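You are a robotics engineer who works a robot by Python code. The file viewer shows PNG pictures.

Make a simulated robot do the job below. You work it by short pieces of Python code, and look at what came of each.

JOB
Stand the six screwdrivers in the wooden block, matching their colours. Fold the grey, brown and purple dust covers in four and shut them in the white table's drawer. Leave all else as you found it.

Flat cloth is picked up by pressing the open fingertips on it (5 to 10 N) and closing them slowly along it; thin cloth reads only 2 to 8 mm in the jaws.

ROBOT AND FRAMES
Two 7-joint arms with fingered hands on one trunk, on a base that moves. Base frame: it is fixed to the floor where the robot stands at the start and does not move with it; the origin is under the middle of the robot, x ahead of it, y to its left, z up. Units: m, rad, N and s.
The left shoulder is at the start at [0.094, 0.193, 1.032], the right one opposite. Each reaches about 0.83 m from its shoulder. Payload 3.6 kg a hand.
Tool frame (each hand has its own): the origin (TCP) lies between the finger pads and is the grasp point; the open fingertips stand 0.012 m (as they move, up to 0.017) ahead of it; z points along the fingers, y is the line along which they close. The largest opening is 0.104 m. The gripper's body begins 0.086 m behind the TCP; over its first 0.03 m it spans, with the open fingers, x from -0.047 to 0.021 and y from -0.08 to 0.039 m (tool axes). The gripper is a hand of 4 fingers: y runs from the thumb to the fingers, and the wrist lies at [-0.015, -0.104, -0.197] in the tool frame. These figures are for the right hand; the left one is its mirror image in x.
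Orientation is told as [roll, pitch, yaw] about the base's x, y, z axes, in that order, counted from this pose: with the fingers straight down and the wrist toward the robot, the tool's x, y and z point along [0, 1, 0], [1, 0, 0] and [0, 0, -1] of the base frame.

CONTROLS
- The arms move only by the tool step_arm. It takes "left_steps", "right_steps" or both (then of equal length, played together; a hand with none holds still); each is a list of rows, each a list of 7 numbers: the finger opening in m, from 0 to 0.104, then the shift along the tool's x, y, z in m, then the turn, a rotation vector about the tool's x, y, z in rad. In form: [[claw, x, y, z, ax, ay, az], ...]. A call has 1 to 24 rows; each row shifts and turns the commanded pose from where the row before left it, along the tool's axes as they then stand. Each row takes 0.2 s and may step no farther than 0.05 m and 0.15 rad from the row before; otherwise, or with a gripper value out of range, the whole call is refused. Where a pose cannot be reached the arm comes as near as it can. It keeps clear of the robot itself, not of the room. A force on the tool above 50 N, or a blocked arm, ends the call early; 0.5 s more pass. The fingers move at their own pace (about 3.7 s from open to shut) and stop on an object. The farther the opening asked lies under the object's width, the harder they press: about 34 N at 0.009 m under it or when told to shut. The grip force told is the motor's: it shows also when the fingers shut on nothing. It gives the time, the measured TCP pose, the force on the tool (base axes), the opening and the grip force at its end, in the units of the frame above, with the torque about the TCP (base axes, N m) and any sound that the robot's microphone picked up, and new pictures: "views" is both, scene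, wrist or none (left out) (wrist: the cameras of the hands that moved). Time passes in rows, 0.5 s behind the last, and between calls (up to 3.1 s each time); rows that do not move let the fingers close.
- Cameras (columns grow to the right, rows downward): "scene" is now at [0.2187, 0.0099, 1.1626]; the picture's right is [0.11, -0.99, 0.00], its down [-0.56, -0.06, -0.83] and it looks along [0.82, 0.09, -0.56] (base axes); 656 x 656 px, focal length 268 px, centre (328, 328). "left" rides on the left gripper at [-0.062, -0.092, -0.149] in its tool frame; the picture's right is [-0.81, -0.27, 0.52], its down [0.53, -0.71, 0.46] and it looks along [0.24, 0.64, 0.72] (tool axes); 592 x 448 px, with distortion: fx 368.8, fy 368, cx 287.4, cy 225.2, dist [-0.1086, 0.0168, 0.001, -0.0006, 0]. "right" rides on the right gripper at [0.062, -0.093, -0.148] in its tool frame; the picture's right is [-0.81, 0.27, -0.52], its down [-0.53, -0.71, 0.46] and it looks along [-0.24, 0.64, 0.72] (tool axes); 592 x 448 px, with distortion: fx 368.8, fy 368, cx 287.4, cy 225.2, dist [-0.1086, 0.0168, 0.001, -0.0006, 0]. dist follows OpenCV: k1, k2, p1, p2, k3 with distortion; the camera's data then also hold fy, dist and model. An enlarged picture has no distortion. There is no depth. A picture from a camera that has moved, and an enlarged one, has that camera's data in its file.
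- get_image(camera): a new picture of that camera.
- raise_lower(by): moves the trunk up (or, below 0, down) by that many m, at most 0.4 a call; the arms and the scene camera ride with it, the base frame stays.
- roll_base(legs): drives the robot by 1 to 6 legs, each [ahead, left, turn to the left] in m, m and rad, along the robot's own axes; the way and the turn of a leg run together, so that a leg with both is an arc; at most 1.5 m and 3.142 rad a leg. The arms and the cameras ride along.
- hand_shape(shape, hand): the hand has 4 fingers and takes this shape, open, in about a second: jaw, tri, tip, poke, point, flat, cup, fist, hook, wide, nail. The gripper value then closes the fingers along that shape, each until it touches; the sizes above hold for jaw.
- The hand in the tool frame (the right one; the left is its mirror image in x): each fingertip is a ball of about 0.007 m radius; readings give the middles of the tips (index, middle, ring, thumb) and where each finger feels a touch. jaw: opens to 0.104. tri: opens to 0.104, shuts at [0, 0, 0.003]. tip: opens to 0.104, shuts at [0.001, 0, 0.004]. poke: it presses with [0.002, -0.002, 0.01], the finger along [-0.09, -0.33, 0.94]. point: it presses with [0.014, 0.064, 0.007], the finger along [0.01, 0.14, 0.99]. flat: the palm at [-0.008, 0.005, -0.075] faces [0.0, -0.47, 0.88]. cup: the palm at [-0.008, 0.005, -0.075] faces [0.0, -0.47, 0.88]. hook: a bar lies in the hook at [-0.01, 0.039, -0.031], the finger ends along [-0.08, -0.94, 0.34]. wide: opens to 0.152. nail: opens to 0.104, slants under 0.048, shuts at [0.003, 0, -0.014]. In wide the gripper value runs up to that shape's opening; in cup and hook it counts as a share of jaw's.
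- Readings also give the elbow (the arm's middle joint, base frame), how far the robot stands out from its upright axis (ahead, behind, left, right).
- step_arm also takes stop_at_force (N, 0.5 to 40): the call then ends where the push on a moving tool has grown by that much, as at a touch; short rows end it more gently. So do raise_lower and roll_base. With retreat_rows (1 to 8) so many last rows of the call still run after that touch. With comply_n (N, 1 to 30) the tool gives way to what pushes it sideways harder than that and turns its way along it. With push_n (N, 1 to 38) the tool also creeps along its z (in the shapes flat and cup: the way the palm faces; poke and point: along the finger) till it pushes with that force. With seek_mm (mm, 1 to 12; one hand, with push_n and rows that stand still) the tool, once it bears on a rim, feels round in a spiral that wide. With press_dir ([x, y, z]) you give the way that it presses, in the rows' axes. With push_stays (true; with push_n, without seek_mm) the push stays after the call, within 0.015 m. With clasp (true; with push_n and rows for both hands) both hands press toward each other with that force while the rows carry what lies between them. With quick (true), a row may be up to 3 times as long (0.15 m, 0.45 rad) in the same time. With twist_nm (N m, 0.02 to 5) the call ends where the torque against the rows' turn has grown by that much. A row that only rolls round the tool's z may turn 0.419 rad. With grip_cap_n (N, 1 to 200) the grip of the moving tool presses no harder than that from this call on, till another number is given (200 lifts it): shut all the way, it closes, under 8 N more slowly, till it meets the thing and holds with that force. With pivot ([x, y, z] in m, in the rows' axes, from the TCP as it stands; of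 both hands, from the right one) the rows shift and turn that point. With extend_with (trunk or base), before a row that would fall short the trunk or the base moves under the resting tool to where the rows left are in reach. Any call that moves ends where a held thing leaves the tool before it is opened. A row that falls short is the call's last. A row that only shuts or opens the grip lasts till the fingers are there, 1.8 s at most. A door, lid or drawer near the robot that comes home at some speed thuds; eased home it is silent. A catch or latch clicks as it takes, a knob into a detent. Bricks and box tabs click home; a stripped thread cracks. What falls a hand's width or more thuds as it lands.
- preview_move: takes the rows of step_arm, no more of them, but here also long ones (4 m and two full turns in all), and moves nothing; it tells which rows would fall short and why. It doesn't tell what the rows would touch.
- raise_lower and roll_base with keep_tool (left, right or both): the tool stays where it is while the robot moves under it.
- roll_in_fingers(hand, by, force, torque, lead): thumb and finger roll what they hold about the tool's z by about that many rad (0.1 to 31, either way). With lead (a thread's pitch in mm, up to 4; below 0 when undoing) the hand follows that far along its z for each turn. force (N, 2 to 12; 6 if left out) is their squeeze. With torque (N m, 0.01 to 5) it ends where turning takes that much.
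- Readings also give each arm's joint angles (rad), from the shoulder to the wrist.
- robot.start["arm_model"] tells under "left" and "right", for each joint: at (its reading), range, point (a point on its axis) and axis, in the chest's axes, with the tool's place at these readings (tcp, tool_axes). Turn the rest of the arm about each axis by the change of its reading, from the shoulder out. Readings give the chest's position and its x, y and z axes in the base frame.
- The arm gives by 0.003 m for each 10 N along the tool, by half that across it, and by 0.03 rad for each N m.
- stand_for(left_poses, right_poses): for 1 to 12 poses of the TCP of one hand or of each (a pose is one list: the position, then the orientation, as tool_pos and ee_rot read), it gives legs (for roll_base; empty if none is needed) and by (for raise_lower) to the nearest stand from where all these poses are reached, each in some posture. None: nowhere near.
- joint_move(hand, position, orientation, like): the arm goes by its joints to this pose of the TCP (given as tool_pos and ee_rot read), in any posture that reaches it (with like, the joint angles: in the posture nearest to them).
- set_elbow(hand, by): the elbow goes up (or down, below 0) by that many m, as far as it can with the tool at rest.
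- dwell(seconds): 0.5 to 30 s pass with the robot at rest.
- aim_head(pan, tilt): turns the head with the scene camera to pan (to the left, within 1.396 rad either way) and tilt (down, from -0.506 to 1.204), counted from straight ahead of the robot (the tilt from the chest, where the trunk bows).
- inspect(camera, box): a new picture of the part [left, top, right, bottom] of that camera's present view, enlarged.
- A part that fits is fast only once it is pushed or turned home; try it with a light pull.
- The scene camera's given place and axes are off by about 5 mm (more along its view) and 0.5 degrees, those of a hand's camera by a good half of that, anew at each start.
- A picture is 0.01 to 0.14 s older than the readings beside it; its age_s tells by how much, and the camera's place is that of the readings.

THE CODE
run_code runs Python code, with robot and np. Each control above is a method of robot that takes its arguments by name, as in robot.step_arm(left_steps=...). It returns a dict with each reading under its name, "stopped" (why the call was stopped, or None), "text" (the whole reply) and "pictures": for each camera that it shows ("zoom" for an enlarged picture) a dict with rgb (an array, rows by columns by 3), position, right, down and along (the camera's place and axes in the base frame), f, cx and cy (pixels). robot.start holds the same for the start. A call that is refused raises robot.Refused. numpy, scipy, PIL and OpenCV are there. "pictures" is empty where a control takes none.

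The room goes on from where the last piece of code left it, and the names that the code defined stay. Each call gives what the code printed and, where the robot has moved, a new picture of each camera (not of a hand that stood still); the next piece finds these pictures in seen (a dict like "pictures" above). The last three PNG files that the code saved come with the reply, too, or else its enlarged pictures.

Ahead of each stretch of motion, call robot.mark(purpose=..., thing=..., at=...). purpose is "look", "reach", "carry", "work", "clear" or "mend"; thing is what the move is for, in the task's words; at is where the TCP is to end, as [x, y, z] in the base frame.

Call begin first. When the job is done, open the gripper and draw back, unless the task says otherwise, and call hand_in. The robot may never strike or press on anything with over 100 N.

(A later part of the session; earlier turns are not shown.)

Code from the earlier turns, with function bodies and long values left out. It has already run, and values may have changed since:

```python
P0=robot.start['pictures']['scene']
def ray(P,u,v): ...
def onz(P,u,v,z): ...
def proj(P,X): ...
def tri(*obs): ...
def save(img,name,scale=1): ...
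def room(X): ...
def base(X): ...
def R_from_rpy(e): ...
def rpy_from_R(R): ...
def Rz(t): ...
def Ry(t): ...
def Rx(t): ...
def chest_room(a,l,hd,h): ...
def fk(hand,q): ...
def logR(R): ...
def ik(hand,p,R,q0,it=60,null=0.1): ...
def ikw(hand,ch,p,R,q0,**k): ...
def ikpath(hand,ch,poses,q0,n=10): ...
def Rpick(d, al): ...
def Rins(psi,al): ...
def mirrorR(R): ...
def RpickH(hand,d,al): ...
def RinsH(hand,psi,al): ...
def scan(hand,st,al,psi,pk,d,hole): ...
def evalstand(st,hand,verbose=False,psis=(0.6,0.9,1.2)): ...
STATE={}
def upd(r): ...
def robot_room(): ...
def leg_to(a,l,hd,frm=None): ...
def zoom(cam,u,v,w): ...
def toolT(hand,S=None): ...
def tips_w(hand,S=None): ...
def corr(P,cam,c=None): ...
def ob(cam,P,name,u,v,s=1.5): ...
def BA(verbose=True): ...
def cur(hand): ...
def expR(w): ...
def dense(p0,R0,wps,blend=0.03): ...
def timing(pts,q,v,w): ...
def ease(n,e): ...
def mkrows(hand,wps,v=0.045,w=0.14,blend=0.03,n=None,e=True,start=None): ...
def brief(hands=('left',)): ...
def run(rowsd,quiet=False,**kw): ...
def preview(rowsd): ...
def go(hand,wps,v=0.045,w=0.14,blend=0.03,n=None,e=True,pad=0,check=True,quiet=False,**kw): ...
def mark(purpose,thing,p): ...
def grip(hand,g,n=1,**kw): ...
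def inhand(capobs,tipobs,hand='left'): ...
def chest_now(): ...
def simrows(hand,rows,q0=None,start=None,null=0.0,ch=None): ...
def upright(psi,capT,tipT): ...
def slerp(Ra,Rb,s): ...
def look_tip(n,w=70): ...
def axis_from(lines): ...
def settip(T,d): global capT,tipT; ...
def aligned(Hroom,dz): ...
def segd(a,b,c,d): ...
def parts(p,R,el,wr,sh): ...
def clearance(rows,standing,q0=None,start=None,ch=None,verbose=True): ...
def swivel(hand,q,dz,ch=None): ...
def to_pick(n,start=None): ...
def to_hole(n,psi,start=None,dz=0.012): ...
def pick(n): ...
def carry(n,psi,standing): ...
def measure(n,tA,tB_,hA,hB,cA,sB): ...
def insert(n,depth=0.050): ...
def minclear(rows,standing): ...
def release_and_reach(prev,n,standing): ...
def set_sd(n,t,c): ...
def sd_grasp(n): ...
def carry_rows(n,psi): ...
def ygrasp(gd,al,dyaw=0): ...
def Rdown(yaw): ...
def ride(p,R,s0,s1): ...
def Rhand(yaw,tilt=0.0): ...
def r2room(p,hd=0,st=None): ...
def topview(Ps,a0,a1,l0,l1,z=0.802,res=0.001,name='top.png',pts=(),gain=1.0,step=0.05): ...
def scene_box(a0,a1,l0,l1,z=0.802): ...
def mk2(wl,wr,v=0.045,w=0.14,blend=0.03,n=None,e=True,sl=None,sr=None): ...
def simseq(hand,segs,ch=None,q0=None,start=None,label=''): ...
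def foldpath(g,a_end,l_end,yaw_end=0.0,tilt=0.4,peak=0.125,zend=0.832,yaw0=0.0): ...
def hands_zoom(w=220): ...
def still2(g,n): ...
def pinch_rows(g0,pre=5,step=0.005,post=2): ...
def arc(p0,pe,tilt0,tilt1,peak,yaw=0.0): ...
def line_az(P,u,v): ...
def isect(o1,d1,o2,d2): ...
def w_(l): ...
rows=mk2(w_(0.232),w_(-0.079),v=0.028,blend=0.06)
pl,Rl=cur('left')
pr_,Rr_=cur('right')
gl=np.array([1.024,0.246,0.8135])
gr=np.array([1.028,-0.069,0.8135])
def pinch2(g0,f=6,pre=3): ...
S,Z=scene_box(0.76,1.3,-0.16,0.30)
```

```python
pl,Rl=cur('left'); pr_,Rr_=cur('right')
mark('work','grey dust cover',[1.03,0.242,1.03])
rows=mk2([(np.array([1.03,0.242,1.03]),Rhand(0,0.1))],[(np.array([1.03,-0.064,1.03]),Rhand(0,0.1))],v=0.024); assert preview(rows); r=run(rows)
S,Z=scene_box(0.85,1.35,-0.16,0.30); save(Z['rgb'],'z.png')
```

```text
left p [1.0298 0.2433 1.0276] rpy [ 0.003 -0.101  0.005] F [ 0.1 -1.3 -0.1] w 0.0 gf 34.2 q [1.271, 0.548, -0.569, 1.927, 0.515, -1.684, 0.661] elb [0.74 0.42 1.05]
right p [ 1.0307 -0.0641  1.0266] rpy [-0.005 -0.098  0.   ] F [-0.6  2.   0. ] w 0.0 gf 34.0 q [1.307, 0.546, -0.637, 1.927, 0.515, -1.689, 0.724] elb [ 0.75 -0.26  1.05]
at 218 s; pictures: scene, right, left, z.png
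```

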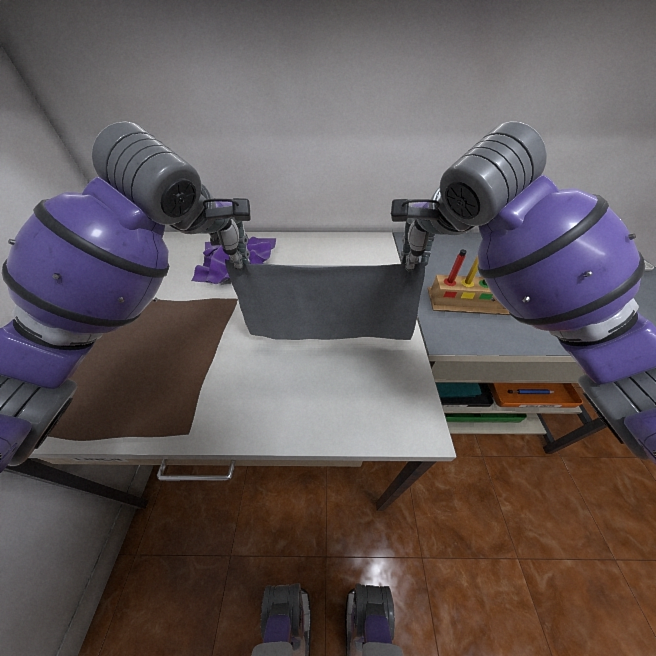

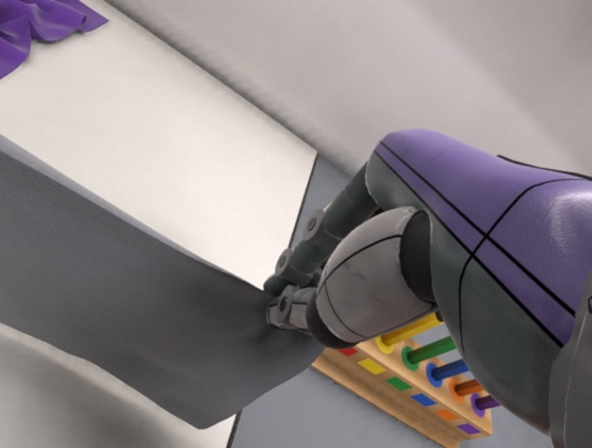

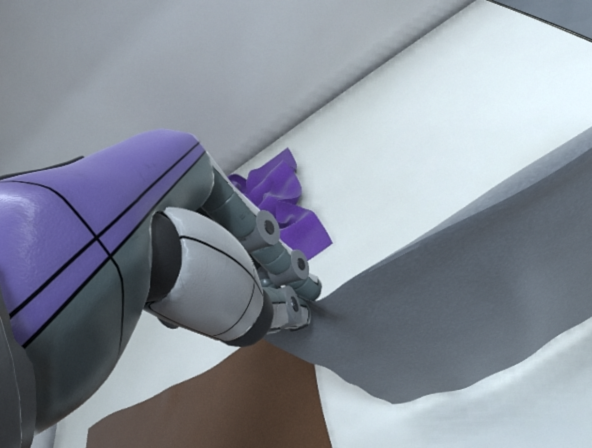

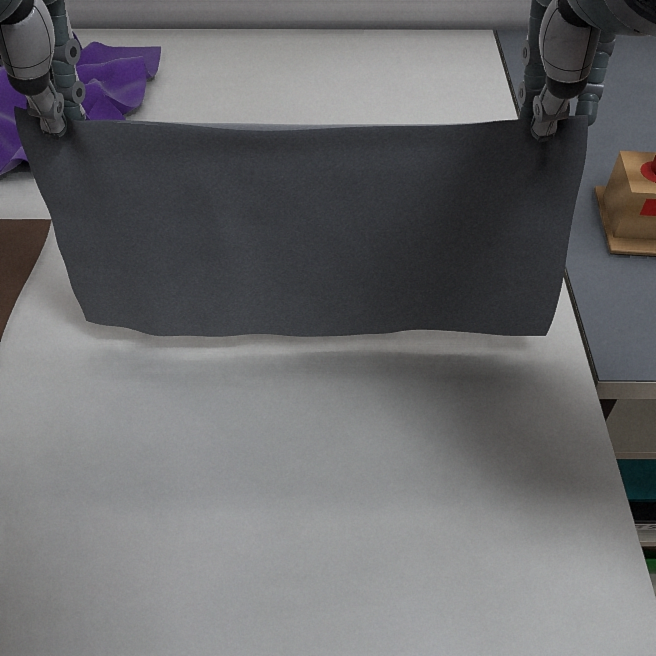

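```python
def lay(l,a_end=0.84,z_end=0.827,tilt=0.35):
    return [(np.array([a_end+0.265,l,1.032]),Rhand(0,0.1)),(np.array([a_end+0.20,l,0.995]),Rhand(0,0.15)),(np.array([a_end+0.10,l,0.89]),Rhand(0,0.25)),(np.array([a_end+0.035,l,0.84]),Rhand(0,tilt-0.02)),(np.array([a_end,l,z_end]),Rhand(0,tilt))]
simseq('left',[lay(0.24)]); simseq('right',[lay(-0.063)])
mark('work','grey dust cover',[0.84,0.24,0.827])
rows=mk2(lay(0.24),lay(-0.063),v=0.024,blend=0.03); assert preview(rows); r=run(rows)
S,Z=scene_box(0.76,1.1,-0.16,0.30); save(Z['rgb'],'z.png'); HL,HR=hands_zoom(400)
```

```text
left [0.84 0.24 0.83] [ 0.26  0.81 -0.69  2.36 -0.41 -1.12  1.15] m 0.15 e 0.000 elb [0.5  0.49 0.98] l[0.39 0.49] zmin 0.98 wr [0.67 0.25 0.98]
 right [ 0.84 -0.06  0.83] [ 0.37  0.82 -0.84  2.36 -0.45 -1.21  1.23] m 0.16 e 0.000 elb [ 0.53 -0.33  0.98] l[-0.33 -0.23] zmin 0.98 wr [ 0.67 -0.08  0.98]
left p [0.8397 0.2403 0.8267] rpy [-0.005 -0.344 -0.   ] F [ 0.5 -0.4  0.2] w 0.0 gf 34.3 q [0.251, 0.812, -0.677, 2.363, -0.396, -1.112, 1.14] elb [0.5  0.49 0.98]
right p [ 0.8398 -0.0635  0.8272] rpy [ 0.002 -0.347  0.002] F [-0.2  0.7  0. ] w 0.0 gf 34.0 q [0.377, 0.829, -0.845, 2.363, -0.442, -1.21, 1.23] elb [ 0.53 -0.33  0.98]
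at 223 s; pictures: scene, right, left, z.png, hands.png
```

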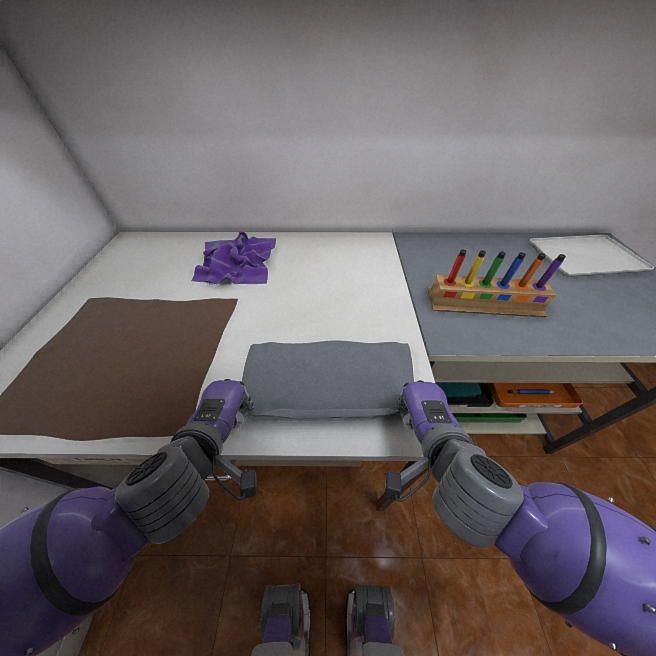

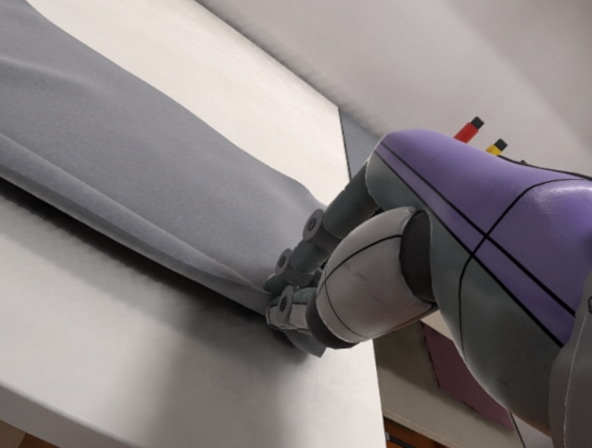

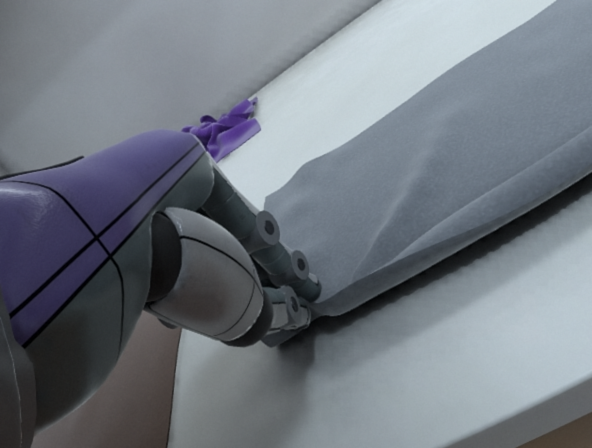

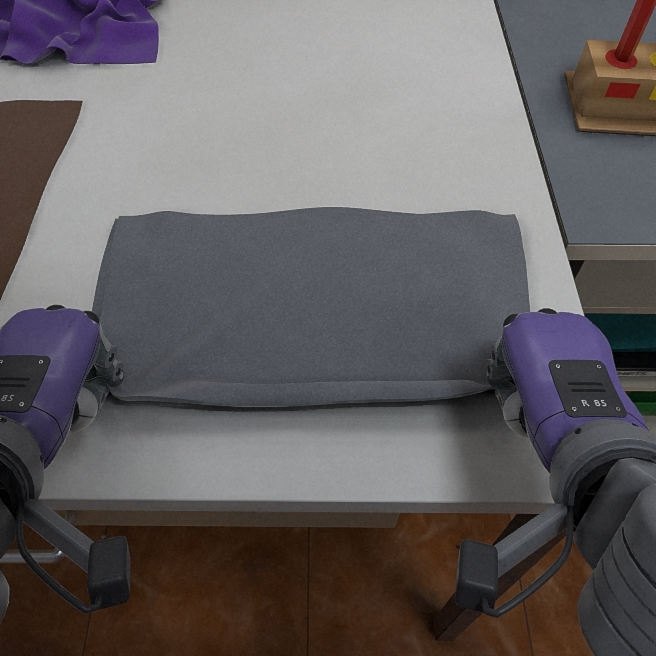

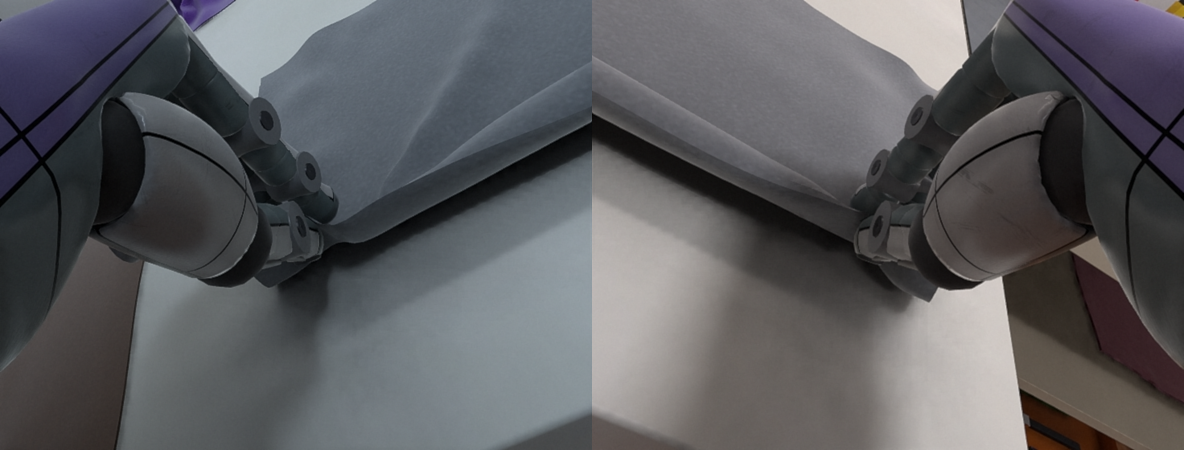

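```python
pl,Rl=cur('left'); pr_,Rr_=cur('right')
mark('clear','grey dust cover',pl+[0.04,0.03,0.10])
run(still2(0.028,1),quiet=True)
r=run(mk2([(pl+[-0.006,0,0.035],Rl,0.04),(pl+[0.05,0.04,0.10],Rhand(-0.2,0.1))],[(pr_+[-0.006,0,0.035],Rr_,0.04),(pr_+[0.05,-0.04,0.10],Rhand(0.2,0.1))],v=0.025))
S,Z=scene_box(0.76,1.1,-0.16,0.30); save(Z['rgb'],'z.png'); topview([S,Z],0.72,1.15,-0.2,0.35,name='top.png',res=0.0007,gain=1.3)
```

```text
left p [0.8896 0.2802 0.9265] rpy [ 0.    -0.103 -0.202] F [0.1 0.  0.3] w 0.039 gf 0.0 q [0.716, 1.051, -0.515, 2.381, 0.585, -1.255, 0.773] elb [0.59 0.54 1.06]
right p [ 0.8898 -0.1033  0.9271] rpy [-0.005 -0.098  0.201] F [-0.1  0.3  0. ] w 0.0402 gf 0.1 q [0.81, 1.04, -0.63, 2.4, 0.545, -1.304, 0.85] elb [ 0.61 -0.37  1.06]
at 226 s; pictures: scene, right, left, z.png, top.png
```

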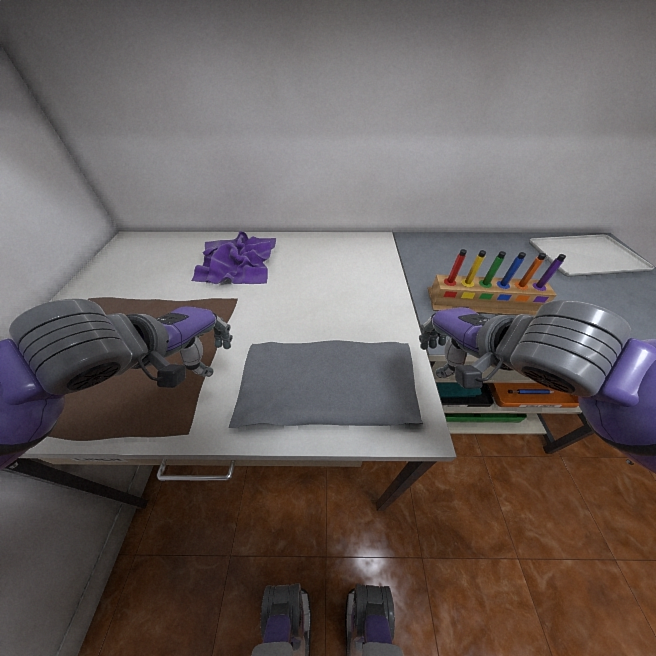

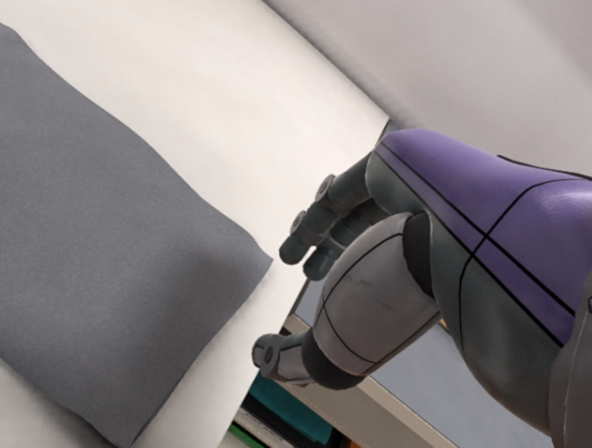

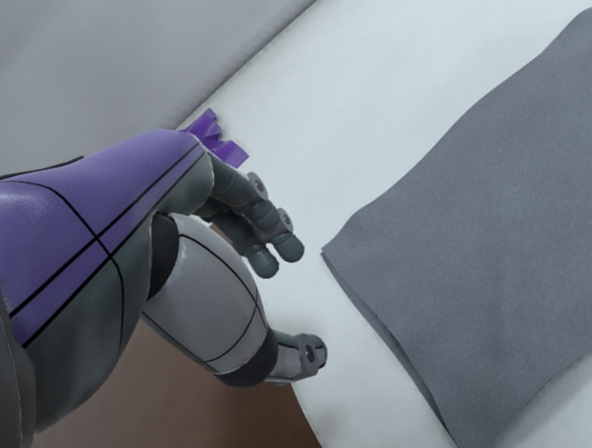

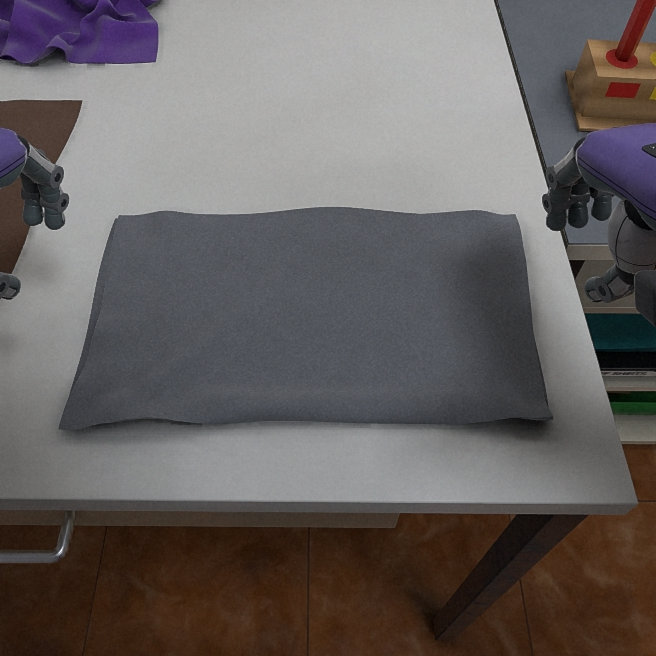

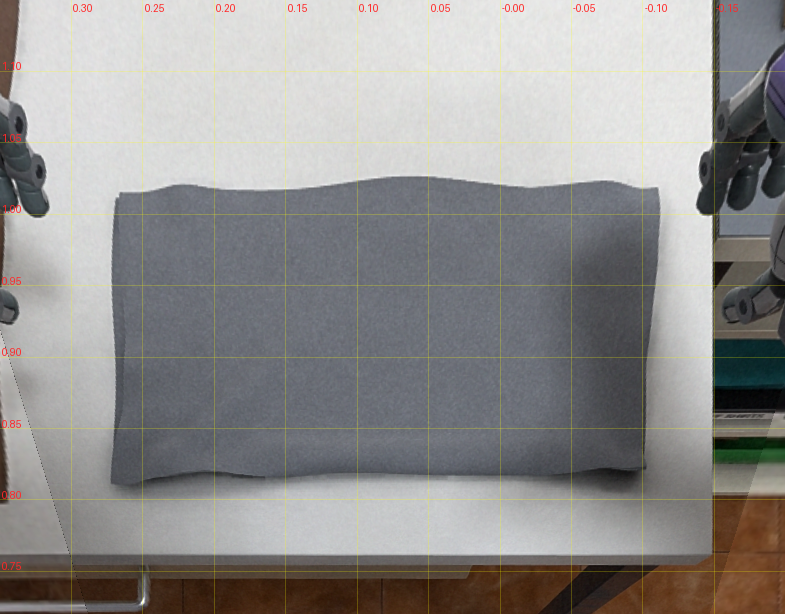

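```python
def lay(l,a_end=0.84,z_end=0.827,tilt=0.35,yaw=0.0,L=0.2):
    k=L/0.2
    return [(np.array([a_end+0.265*k,l,0.832+L]),Rhand(yaw,0.1)),(np.array([a_end+0.20*k,l,0.832+0.163*k]),Rhand(yaw,0.15)),(np.array([a_end+0.10*k,l,0.832+0.058*k]),Rhand(yaw,0.25)),(np.array([a_end+0.035*k,l,0.84]),Rhand(yaw,tilt-0.02)),(np.array([a_end,l,z_end]),Rhand(yaw,tilt))]
bl=np.array([0.984,0.742,0.8135]); br=np.array([0.985,0.384,0.8135])
here=robot_room()
def trial(st,dzl,h=0.18,verbose=True):
    ch=chest_room(*st,h); print('stand',st,'dz',dzl)
    for hand,g,lend,dz in (('left',bl,0.705,dzl),('right',br,0.352,0)):
        s=ride(*cur(hand),here,st); q=STATE[hand+'_joint angles']
        if dz: q=swivel(hand,q,dz,ch)
        simseq(hand,[[(g+[0,0,0.04],Rhand(0)),(g,Rhand(0))],[(np.array([1.03,(g[1]+lend)/2,1.0]),Rhand(0,0.1))]+lay(lend,0.825,L=0.185)],ch=ch,q0=q,start=s)
trial((0.45,0.33,0.0),-0.08); trial((0.45,0.33,0.0),-0.14); trial((0.45,0.28,0.3),-0.08); trial((0.42,0.36,0.15),-0.12)
```

```text
stand (0.45, 0.33, 0.0) dz -0.08
 left [0.98 0.74 0.81] [ 0.66  0.79 -0.11  1.49  0.78 -1.03  0.03] m 0.19 e 0.000 elb [0.59 0.74 1.  ] l[0.73 0.75] zmin 0.98 wr [0.88 0.76 1.01]
 left [0.82 0.7  0.83] [-0.29  0.64  0.4   2.14  0.64 -0.55  0.11] m 0.37 e 0.000 elb [0.37 0.72 1.01] l[0.72 0.77] zmin 1.00 wr [0.66 0.72 0.98]
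 right [0.98 0.38 0.81] [ 1.11  0.1  -1.03  1.5   0.08 -1.43  1.02] m 0.14 e 0.000 elb [0.72 0.13 0.98] l[-0.10 0.13] zmin 0.98 wr [0.88 0.37 1.01]
 right [0.82 0.35 0.83] [ 0.79  0.36 -1.38  2.14 -0.55 -1.64  1.31] m 0.29 e 0.000 elb [0.62 0.05 0.93] l[0.05 0.13] zmin 0.93 wr [0.66 0.34 0.98]
stand (0.45, 0.33, 0.0) dz -0.14
 left [0.98 0.74 0.81] [ 0.68  0.5   0.22  1.49  0.58 -1.23 -0.25] m 0.19 e 0.000 elb [0.61 0.68 0.95] l[0.63 0.68] zmin 0.92 wr [0.88 0.76 1.01]
 left [0.82 0.7  0.83] [-0.06  0.25  0.58  2.14  0.83 -0.87 -0.42] m 0.37 e 0.000 elb [0.39 0.62 0.93] l[0.62 0.69] zmin 0.92 wr [0.66 0.72 0.98]
 right [0.98 0.38 0.81] [ 1.11  0.1  -1.03  1.5   0.08 -1.43  1.02] m 0.14 e 0.000 elb [0.72 0.13 0.98] l[-0.10 0.13] zmin 0.98 wr [0.88 0.37 1.01]
 right [0.82 0.35 0.83] [ 0.79  0.36 -1.38  2.14 -0.55 -1.64  1.31] m 0.29 e 0.000 elb [0.62 0.05 0.93] l[0.05 0.13] zmin 0.93 wr [0.66 0.34 0.98]
stand (0.45, 0.28, 0.3) dz -0.08
 left [0.98 0.74 0.81] [ 1.13  0.5  -0.41  1.07  0.8  -1.01 -0.27] m 0.23 e 0.000 elb [0.6  0.67 1.01] l[0.67 0.70] zmin 0.98 wr [0.88 0.76 1.01]
 left [0.82 0.7  0.83] [ 0.23  0.79 -0.03  1.92  0.82 -0.61 -0.06] m 0.60 e 0.000 elb [0.37 0.69 0.99] l[0.67 0.70] zmin 0.98 wr [0.66 0.72 0.98]
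 right [0.98 0.38 0.81] [ 1.04  0.29 -0.91  1.64  0.06 -1.55  1.16] m 0.16 e 0.000 elb [0.77 0.11 0.97] l[-0.08 0.11] zmin 0.97 wr [0.88 0.37 1.01]
 right [0.82 0.35 0.83] [ 0.77  0.4  -1.32  2.16 -0.59 -1.84  1.45] m 0.15 e 0.000 elb [0.69 0.05 0.93] l[0.05 0.12] zmin 0.93 wr [0.66 0.34 0.98]
stand (0.42, 0.36, 0.15) dz -0.12
 left [0.98 0.74 0.81] [ 0.94  0.44 -0.17  1.31  0.55 -1.14 -0.12] m 0.21 e 0.000 elb [0.6  0.71 0.98] l[0.71 0.72] zmin 0.94 wr [0.88 0.76 1.01]
 left [0.82 0.7  0.83] [ 0.11  0.49  0.14  2.09  0.54 -0.79 -0.02] m 0.42 e 0.000 elb [0.37 0.7  0.94] l[0.70 0.72] zmin 0.94 wr [0.66 0.72 0.98]
 right [0.98 0.38 0.81] [ 1.07  0.32 -0.9   1.59  0.15 -1.41  1.01] m 0.17 e 0.000 elb [0.72 0.13 0.98] l[-0.04 0.13] zmin 0.98 wr [0.88 0.37 1.01]
 right [0.82 0.35 0.83] [ 0.7   0.55 -1.18  2.22 -0.52 -1.59  1.33] m 0.29 e 0.000 elb [0.61 0.05 0.94] l[0.05 0.14] zmin 0.94 wr [0.66 0.34 0.98]
at 226 s; pictures: none, as the robot has not moved
```

```python
mark('reach','brown dust cover',bl)
upd(robot.set_elbow(hand='left',by=-0.11)); brief()
STBr=(0.44,0.32,0.15)
r=upd(robot.roll_base(legs=[leg_to(*STBr)])); print(r['stopped'],robot_room()); brief(['left','right'])
S,Z=scene_box(0.76,1.22,0.31,0.8); topview([S,Z],0.72,1.25,0.25,0.88,name='top.png',res=0.0008,gain=1.3)
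```

```text
left p [0.8895 0.2804 0.9264] rpy [ 0.    -0.103 -0.202] F [0.1 0.1 0.2] w 0.039 gf 0.1 q [0.497, 0.569, -0.096, 2.381, 0.497, -1.538, 0.307] elb [0.56 0.44 0.95]
None [0.4384 0.3107 0.146 ]
left p [0.841  0.5748 0.9268] rpy [ 0.002 -0.103 -0.064] F [0.  0.2 0.2] w 0.039 gf 0.1 q [0.499, 0.571, -0.098, 2.382, 0.497, -1.536, 0.311] elb [0.5  0.69 0.95]
right p [0.8937 0.1952 0.9268] rpy [-0.005 -0.099  0.339] F [-0.1  0.2  0. ] w 0.0402 gf 0.0 q [0.808, 1.04, -0.63, 2.4, 0.541, -1.304, 0.852] elb [ 0.65 -0.11  1.06]
at 230 s; pictures: scene, right, left, top.png
```

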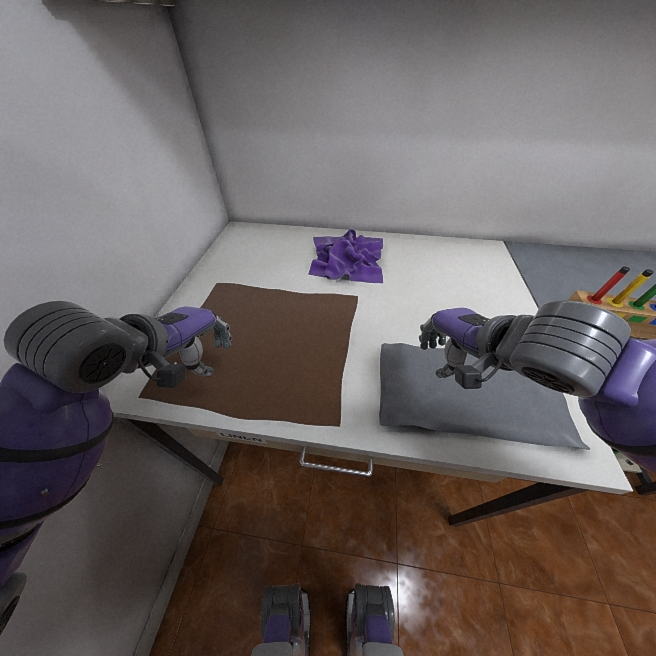

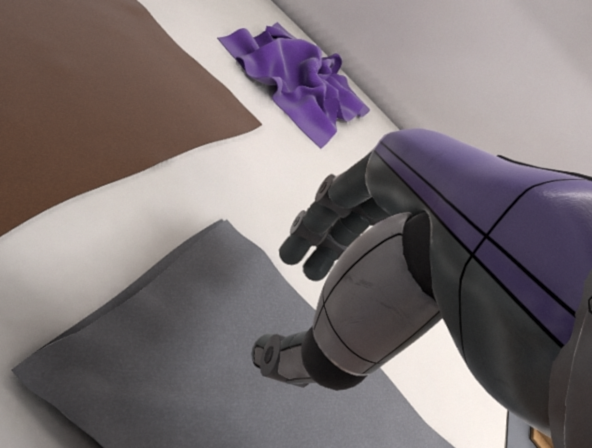

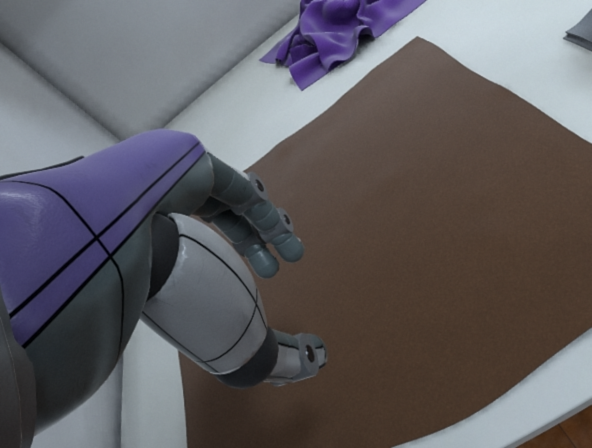

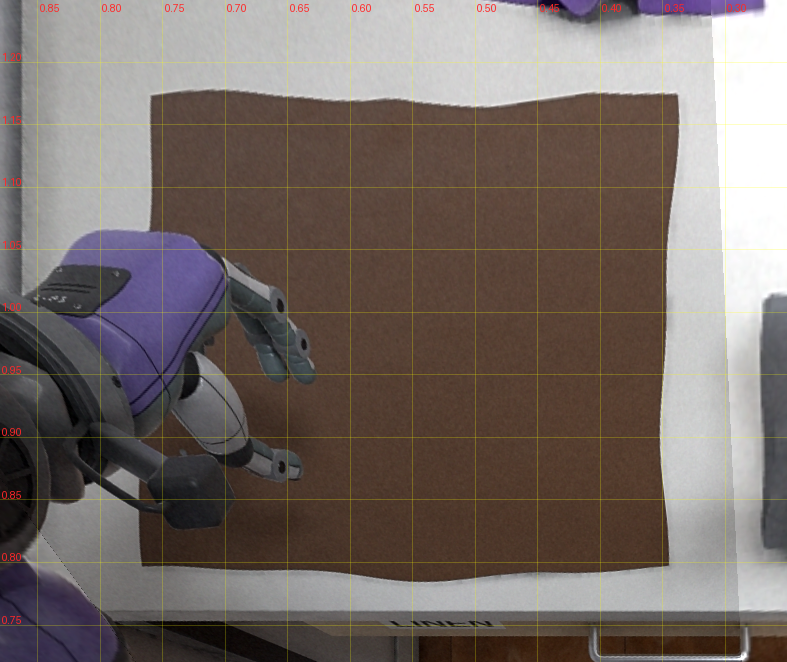

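```python
bl=np.array([0.985,0.740,0.8135]); br=np.array([0.986,0.383,0.8135])
wl=[(bl+[-0.015,-0.01,0.04],Rhand(0),0.04),(bl,Rhand(0))]; wr=[(br+[-0.015,-0.01,0.04],Rhand(0),0.04),(br,Rhand(0))]
simseq('left',[wl]); simseq('right',[wr])
rows=mk2(wl,wr,v=0.032,blend=0.05); assert preview(rows); r=run(rows)
mark('work','brown dust cover',bl)
r=pinch2(0.04)
HL,HR=hands_zoom(300)
S,Z=scene_box(0.76,1.22,0.31,0.8); topview([S,Z],0.72,1.25,0.25,0.88,name='top.png',res=0.001,gain=1.3)
```

```text
left [0.98 0.74 0.81] [ 0.91  0.55 -0.16  1.29  0.67 -1.1  -0.18] m 0.21 e 0.000 elb [0.6  0.69 0.99] l[0.69 0.70] zmin 0.95 wr [0.88 0.75 1.01]
 right [0.99 0.38 0.81] [ 1.08  0.21 -0.95  1.55  0.08 -1.46  1.06] m 0.17 e 0.000 elb [0.73 0.12 0.97] l[-0.08 0.12] zmin 0.97 wr [0.88 0.37 1.01]
left p [0.9847 0.7402 0.8131] rpy [ 0.     0.    -0.003] F [ 0.1 -0.1  0.6] w 0.039 gf 0.0 q [0.913, 0.552, -0.162, 1.293, 0.677, -1.101, -0.175] elb [0.6  0.7  0.99]
right p [0.986  0.3839 0.8138] rpy [0. 0. 0.] F [-0.1  0.1 -0.2] w 0.0402 gf 0.0 q [1.077, 0.206, -0.946, 1.553, 0.079, -1.463, 1.056] elb [0.73 0.12 0.97]
left p [0.9852 0.7401 0.8128] rpy [ 0.    -0.003 -0.001] F [-0.4 -1.4  5.9] w 0.0 gf 34.1 q [0.913, 0.55, -0.162, 1.29, 0.677, -1.094, -0.176] elb [0.6  0.7  0.99]
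right p [0.986  0.3848 0.8128] rpy [ 0.004 -0.003  0.002] F [-1.   2.1  4.8] w 0.0 gf 33.6 q [1.073, 0.204, -0.946, 1.55, 0.075, -1.454, 1.058] elb [0.73 0.12 0.97]
None None 236.2
at 236 s; pictures: scene, right, left, hands.png, top.png
```

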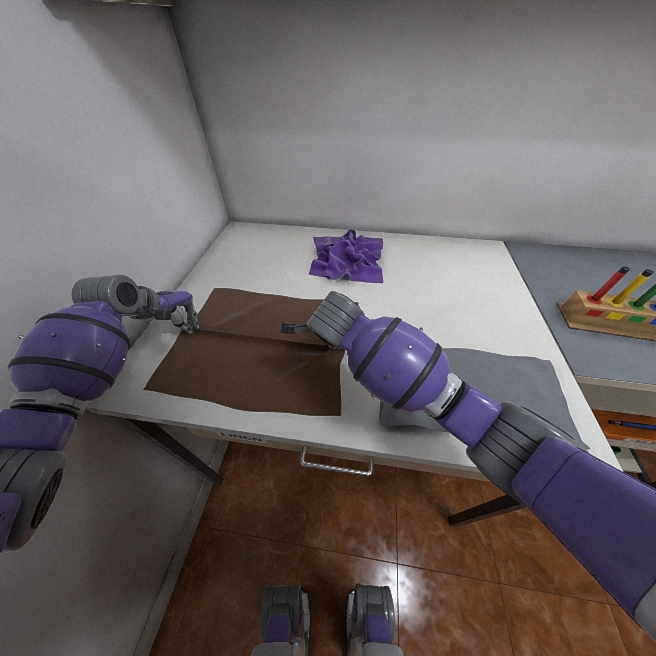

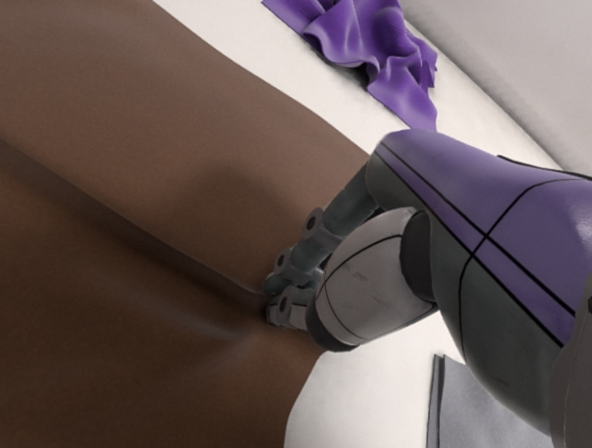

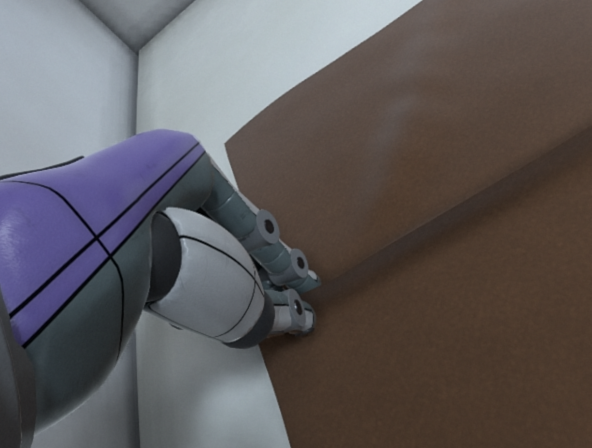

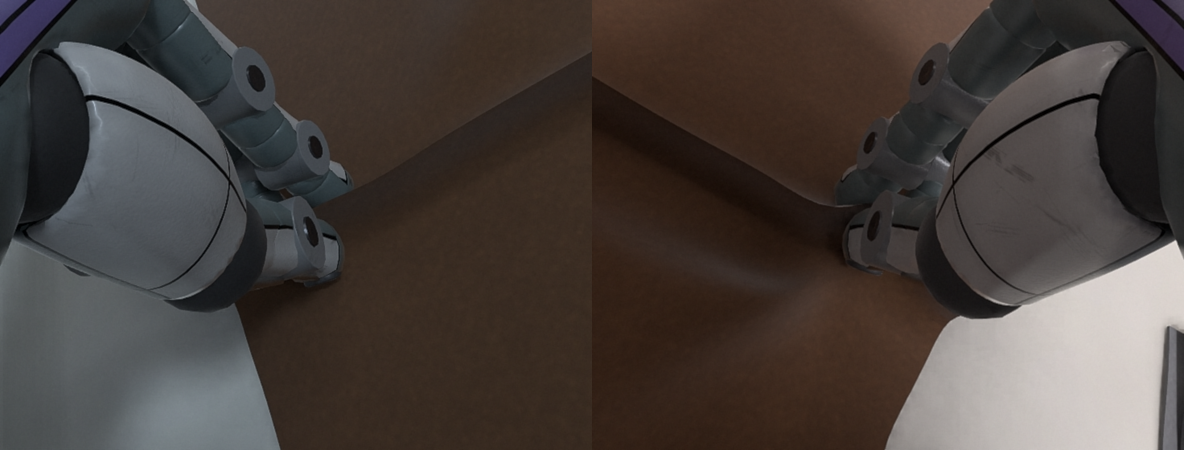

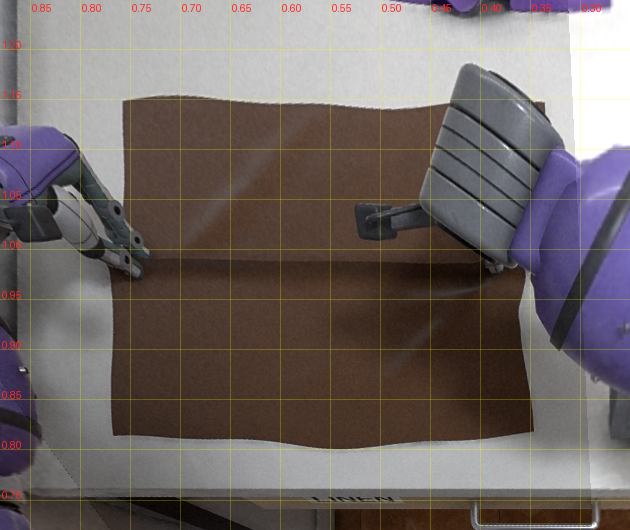

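```python
LL=lay(0.702,0.825,L=0.183); LR=lay(0.352,0.825,L=0.183)
wl=[(np.array([0.99,0.73,0.95]),Rhand(0,0.05)),LL[0]]; wr=[(np.array([0.99,0.379,0.95]),Rhand(0,0.05)),LR[0]]
simseq('left',[wl,LL[1:]]); simseq('right',[wr,LR[1:]])
mark('work','brown dust cover',LL[0][0])
rows=mk2(wl,wr,v=0.025,blend=0.08); assert preview(rows); r=run(rows)
```

```text
left [1.07 0.7  1.01] [ 1.36  0.49 -0.25  1.29  0.62 -1.39 -0.04] m 0.60 e 0.000 elb [0.69 0.69 1.07] l[0.69 0.71] zmin 0.99 wr [0.94 0.72 1.2 ]
 left [0.82 0.7  0.83] [ 0.02  0.59  0.24  2.05  0.71 -0.7  -0.09] m 0.46 e 0.000 elb [0.37 0.68 0.96] l[0.68 0.71] zmin 0.96 wr [0.66 0.72 0.98]
 right [1.07 0.35 1.01] [ 1.43  0.22 -0.76  1.58  0.26 -1.69  0.84] m 0.24 e 0.000 elb [0.8  0.13 1.06] l[0.12 0.13] zmin 0.98 wr [0.94 0.34 1.2 ]
 right [0.82 0.35 0.83] [ 0.75  0.41 -1.3   2.15 -0.57 -1.69  1.35] m 0.25 e 0.000 elb [0.64 0.05 0.93] l[0.05 0.12] zmin 0.93 wr [0.66 0.34 0.98]
left p [1.0675 0.7022 1.0124] rpy [ 0.002 -0.096  0.002] F [0.  0.  0.1] w 0.0 gf 34.1 q [1.354, 0.487, -0.251, 1.297, 0.62, -1.395, -0.037] elb [0.69 0.69 1.06]
right p [1.068  0.3518 1.0129] rpy [-0.005 -0.098  0.   ] F [-0.3  0.2 -0.4] w 0.0 gf 34.3 q [1.421, 0.211, -0.75, 1.58, 0.251, -1.695, 0.831] elb [0.8  0.13 1.06]
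at 239 s; pictures: scene, right, left
```

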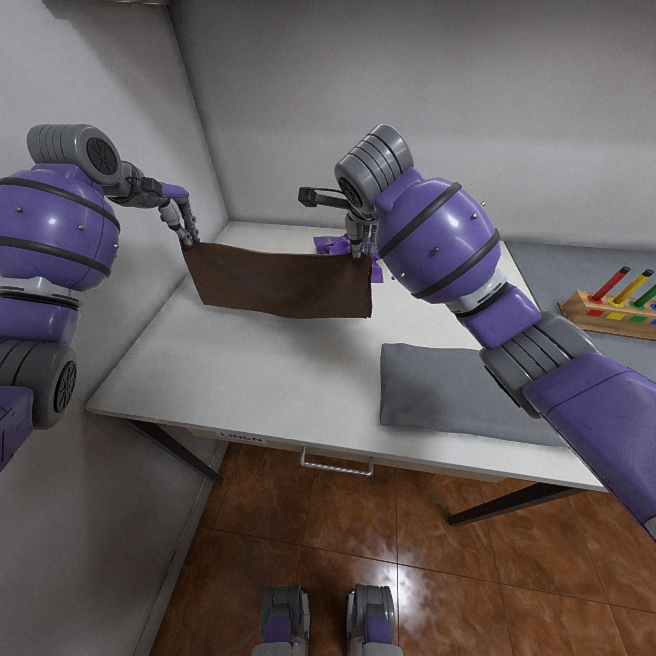

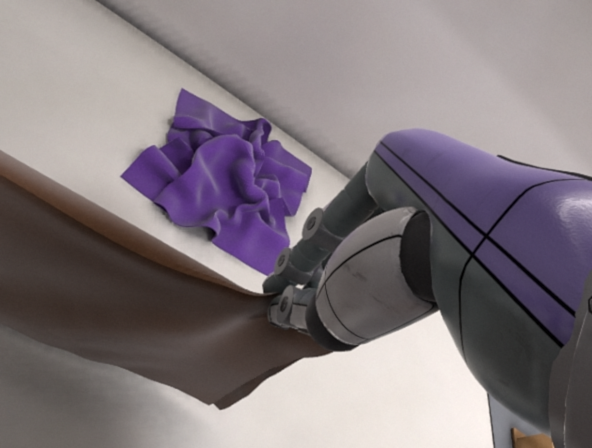

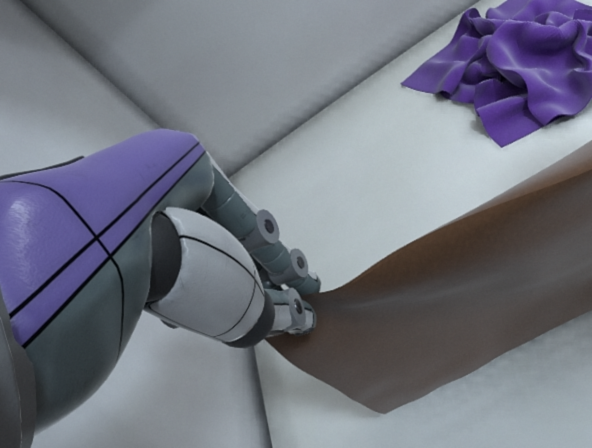

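```python
LL=lay(0.705,0.825,L=0.183); LR=lay(0.351,0.825,L=0.183)
mark('work','brown dust cover',LL[-1][0])
rows=mk2(LL[1:],LR[1:],v=0.024,blend=0.03); assert preview(rows); r=run(rows)
S,Z=scene_box(0.76,1.1,0.28,0.78); save(Z['rgb'],'z.png')
```

```text
left p [0.8253 0.7055 0.8259] rpy [-0.002 -0.353 -0.002] F [ 0.2 -1.   0.3] w 0.0 gf 34.2 q [0.028, 0.567, 0.257, 2.039, 0.747, -0.709, -0.147] elb [0.37 0.68 0.96]
right p [0.825  0.3511 0.8263] rpy [-0.002 -0.349 -0.   ] F [ 0.1  1.5 -0.2] w 0.0 gf 34.5 q [0.745, 0.412, -1.295, 2.154, -0.571, -1.691, 1.351] elb [0.64 0.05 0.93]
at 242 s; pictures: scene, right, left, z.png
```

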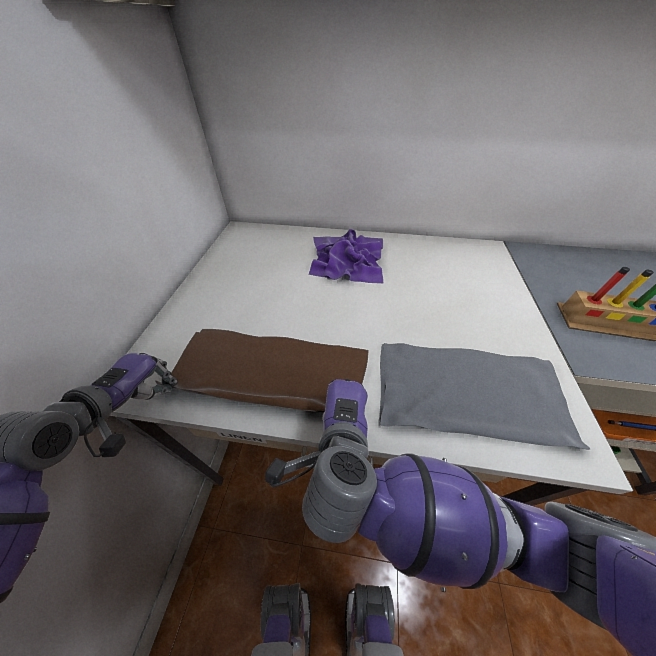

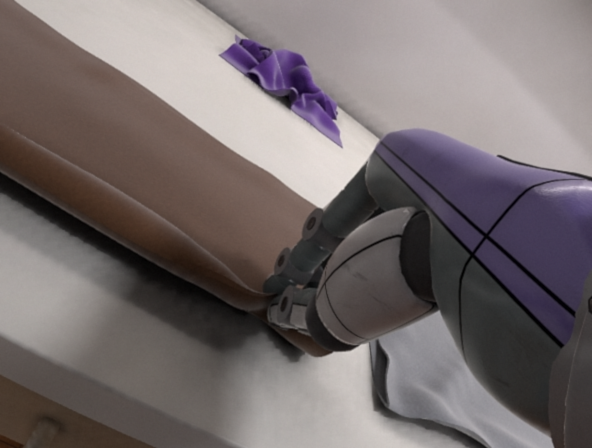

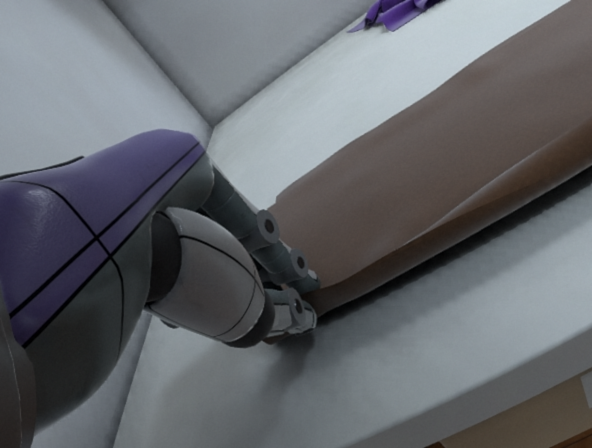

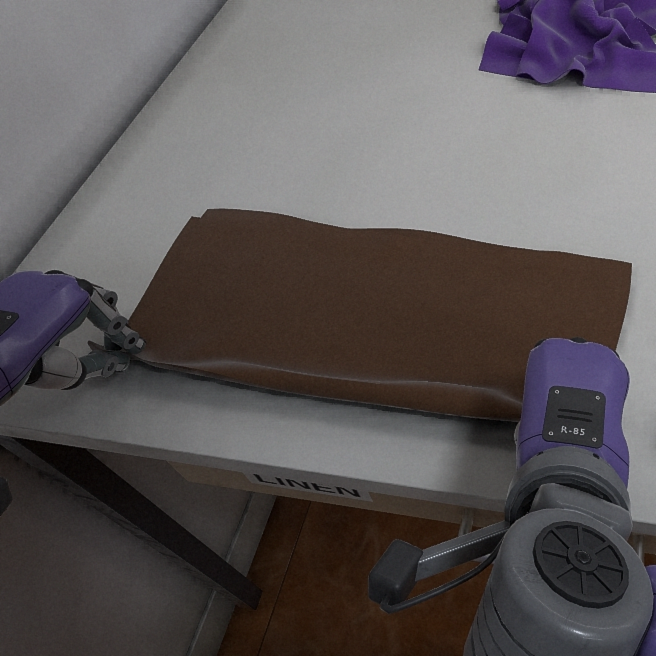

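```python
pl,Rl=cur('left'); pr_,Rr_=cur('right')
mark('clear','brown dust cover',pl+[0.03,-0.04,0.08])
run(still2(0.028,1),quiet=True)
r=run(mk2([(pl+[-0.006,0,0.035],Rl,0.035),(pl+[0.02,-0.05,0.075],Rhand(0.1,0.45))],[(pr_+[-0.006,0,0.035],Rr_,0.04),(pr_+[0.08,-0.14,0.10],Rhand(0.5,0.1))],v=0.028))
S,Z=scene_box(0.76,1.1,0.28,0.78); topview([S,Z],0.72,1.1,0.25,0.85,name='top.png',res=0.0008,gain=1.3)
STD=(0.14,0.14,0.0)
mark('reach','drawer handle',[0.742,0.345,0.715])
r=upd(robot.roll_base(legs=[leg_to(*STD)])); print(r['stopped'],robot_room()); brief(['left','right'])
```

```text
left p [0.8454 0.6556 0.9009] rpy [ 0.002 -0.449  0.1  ] F [-0.1 -0.1  0. ] w 0.0351 gf 0.0 q [0.122, 0.386, 0.229, 2.314, 0.41, -0.941, 0.075] elb [0.4  0.63 0.93]
right p [0.9051 0.2112 0.926 ] rpy [ 0.004 -0.105  0.498] F [-0.4  0.2 -0.2] w 0.0398 gf 0.0 q [1.028, 1.117, -0.859, 2.323, 0.661, -1.108, 0.782] elb [ 0.67 -0.12  1.09]
None [ 0.1471  0.1527 -0.004 ]
left p [0.5962 0.4247 0.901 ] rpy [ 0.002 -0.449 -0.05 ] F [ 0.2 -0.   0.3] w 0.0351 gf 0.1 q [0.122, 0.387, 0.229, 2.314, 0.412, -0.939, 0.073] elb [0.15 0.47 0.93]
right p [ 0.5889 -0.0239  0.926 ] rpy [ 0.003 -0.105  0.348] F [-0.4  0.7  0. ] w 0.0398 gf 0.0 q [1.026, 1.117, -0.859, 2.325, 0.66, -1.108, 0.784] elb [ 0.31 -0.31  1.09]
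at 249 s; pictures: scene, right, left, top.png
```

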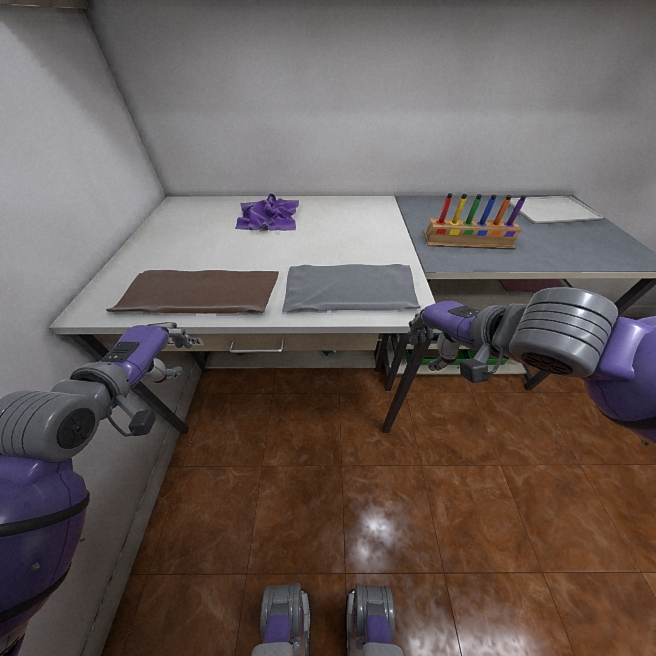

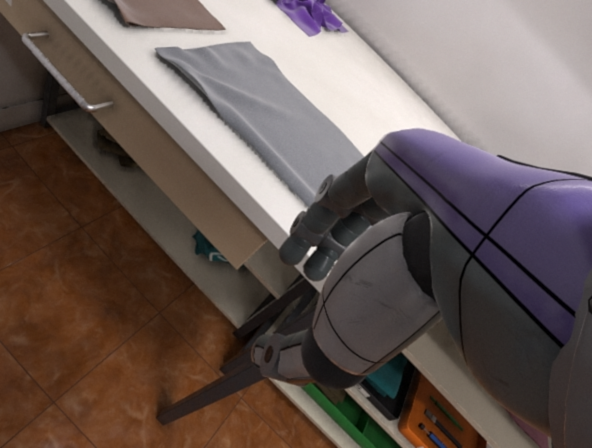

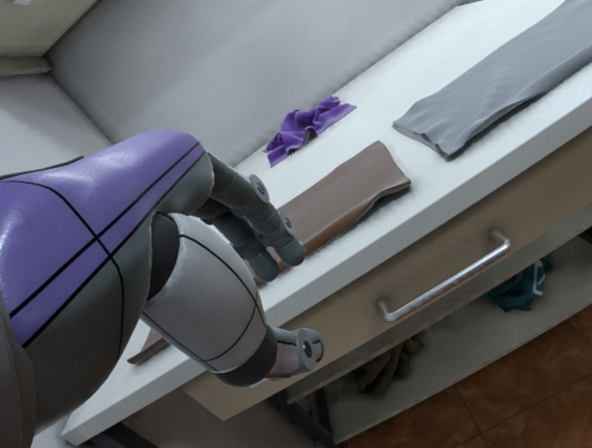

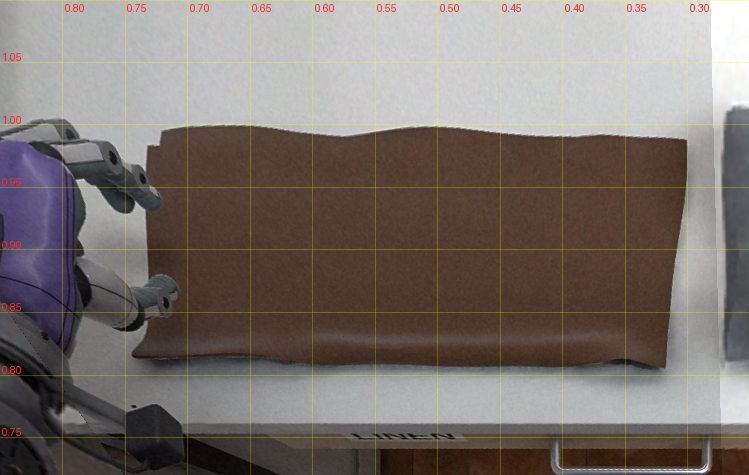

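```python
Sd=corr(zoom('scene',260,345,90),'scene'); Ld=corr(zoom('left',445,275,200),'left'); Rd=corr(zoom('right',90,75,180),'right')
Sf=corr(seen['scene'],'scene'); Lf=corr(seen['left'],'left'); Rf=corr(seen['right'],'right')
X,e=tri((Rf,237,268),(Sf,375,349)); print('panel bottom right',room(X),e)
X,e=tri((Lf,223,420),(corr(P0,'scene'),256,319)); print('panel bottom left',room(X),e)
```

```text
panel bottom right [0.7694 0.0123 0.6909] [0.0011, 0.0011]
panel bottom left [0.944  0.8378 0.5215] [0.0017, 0.0017]
at 249 s; pictures: 359_zoom.png, 360_zoom.png, 361_zoom.png
```

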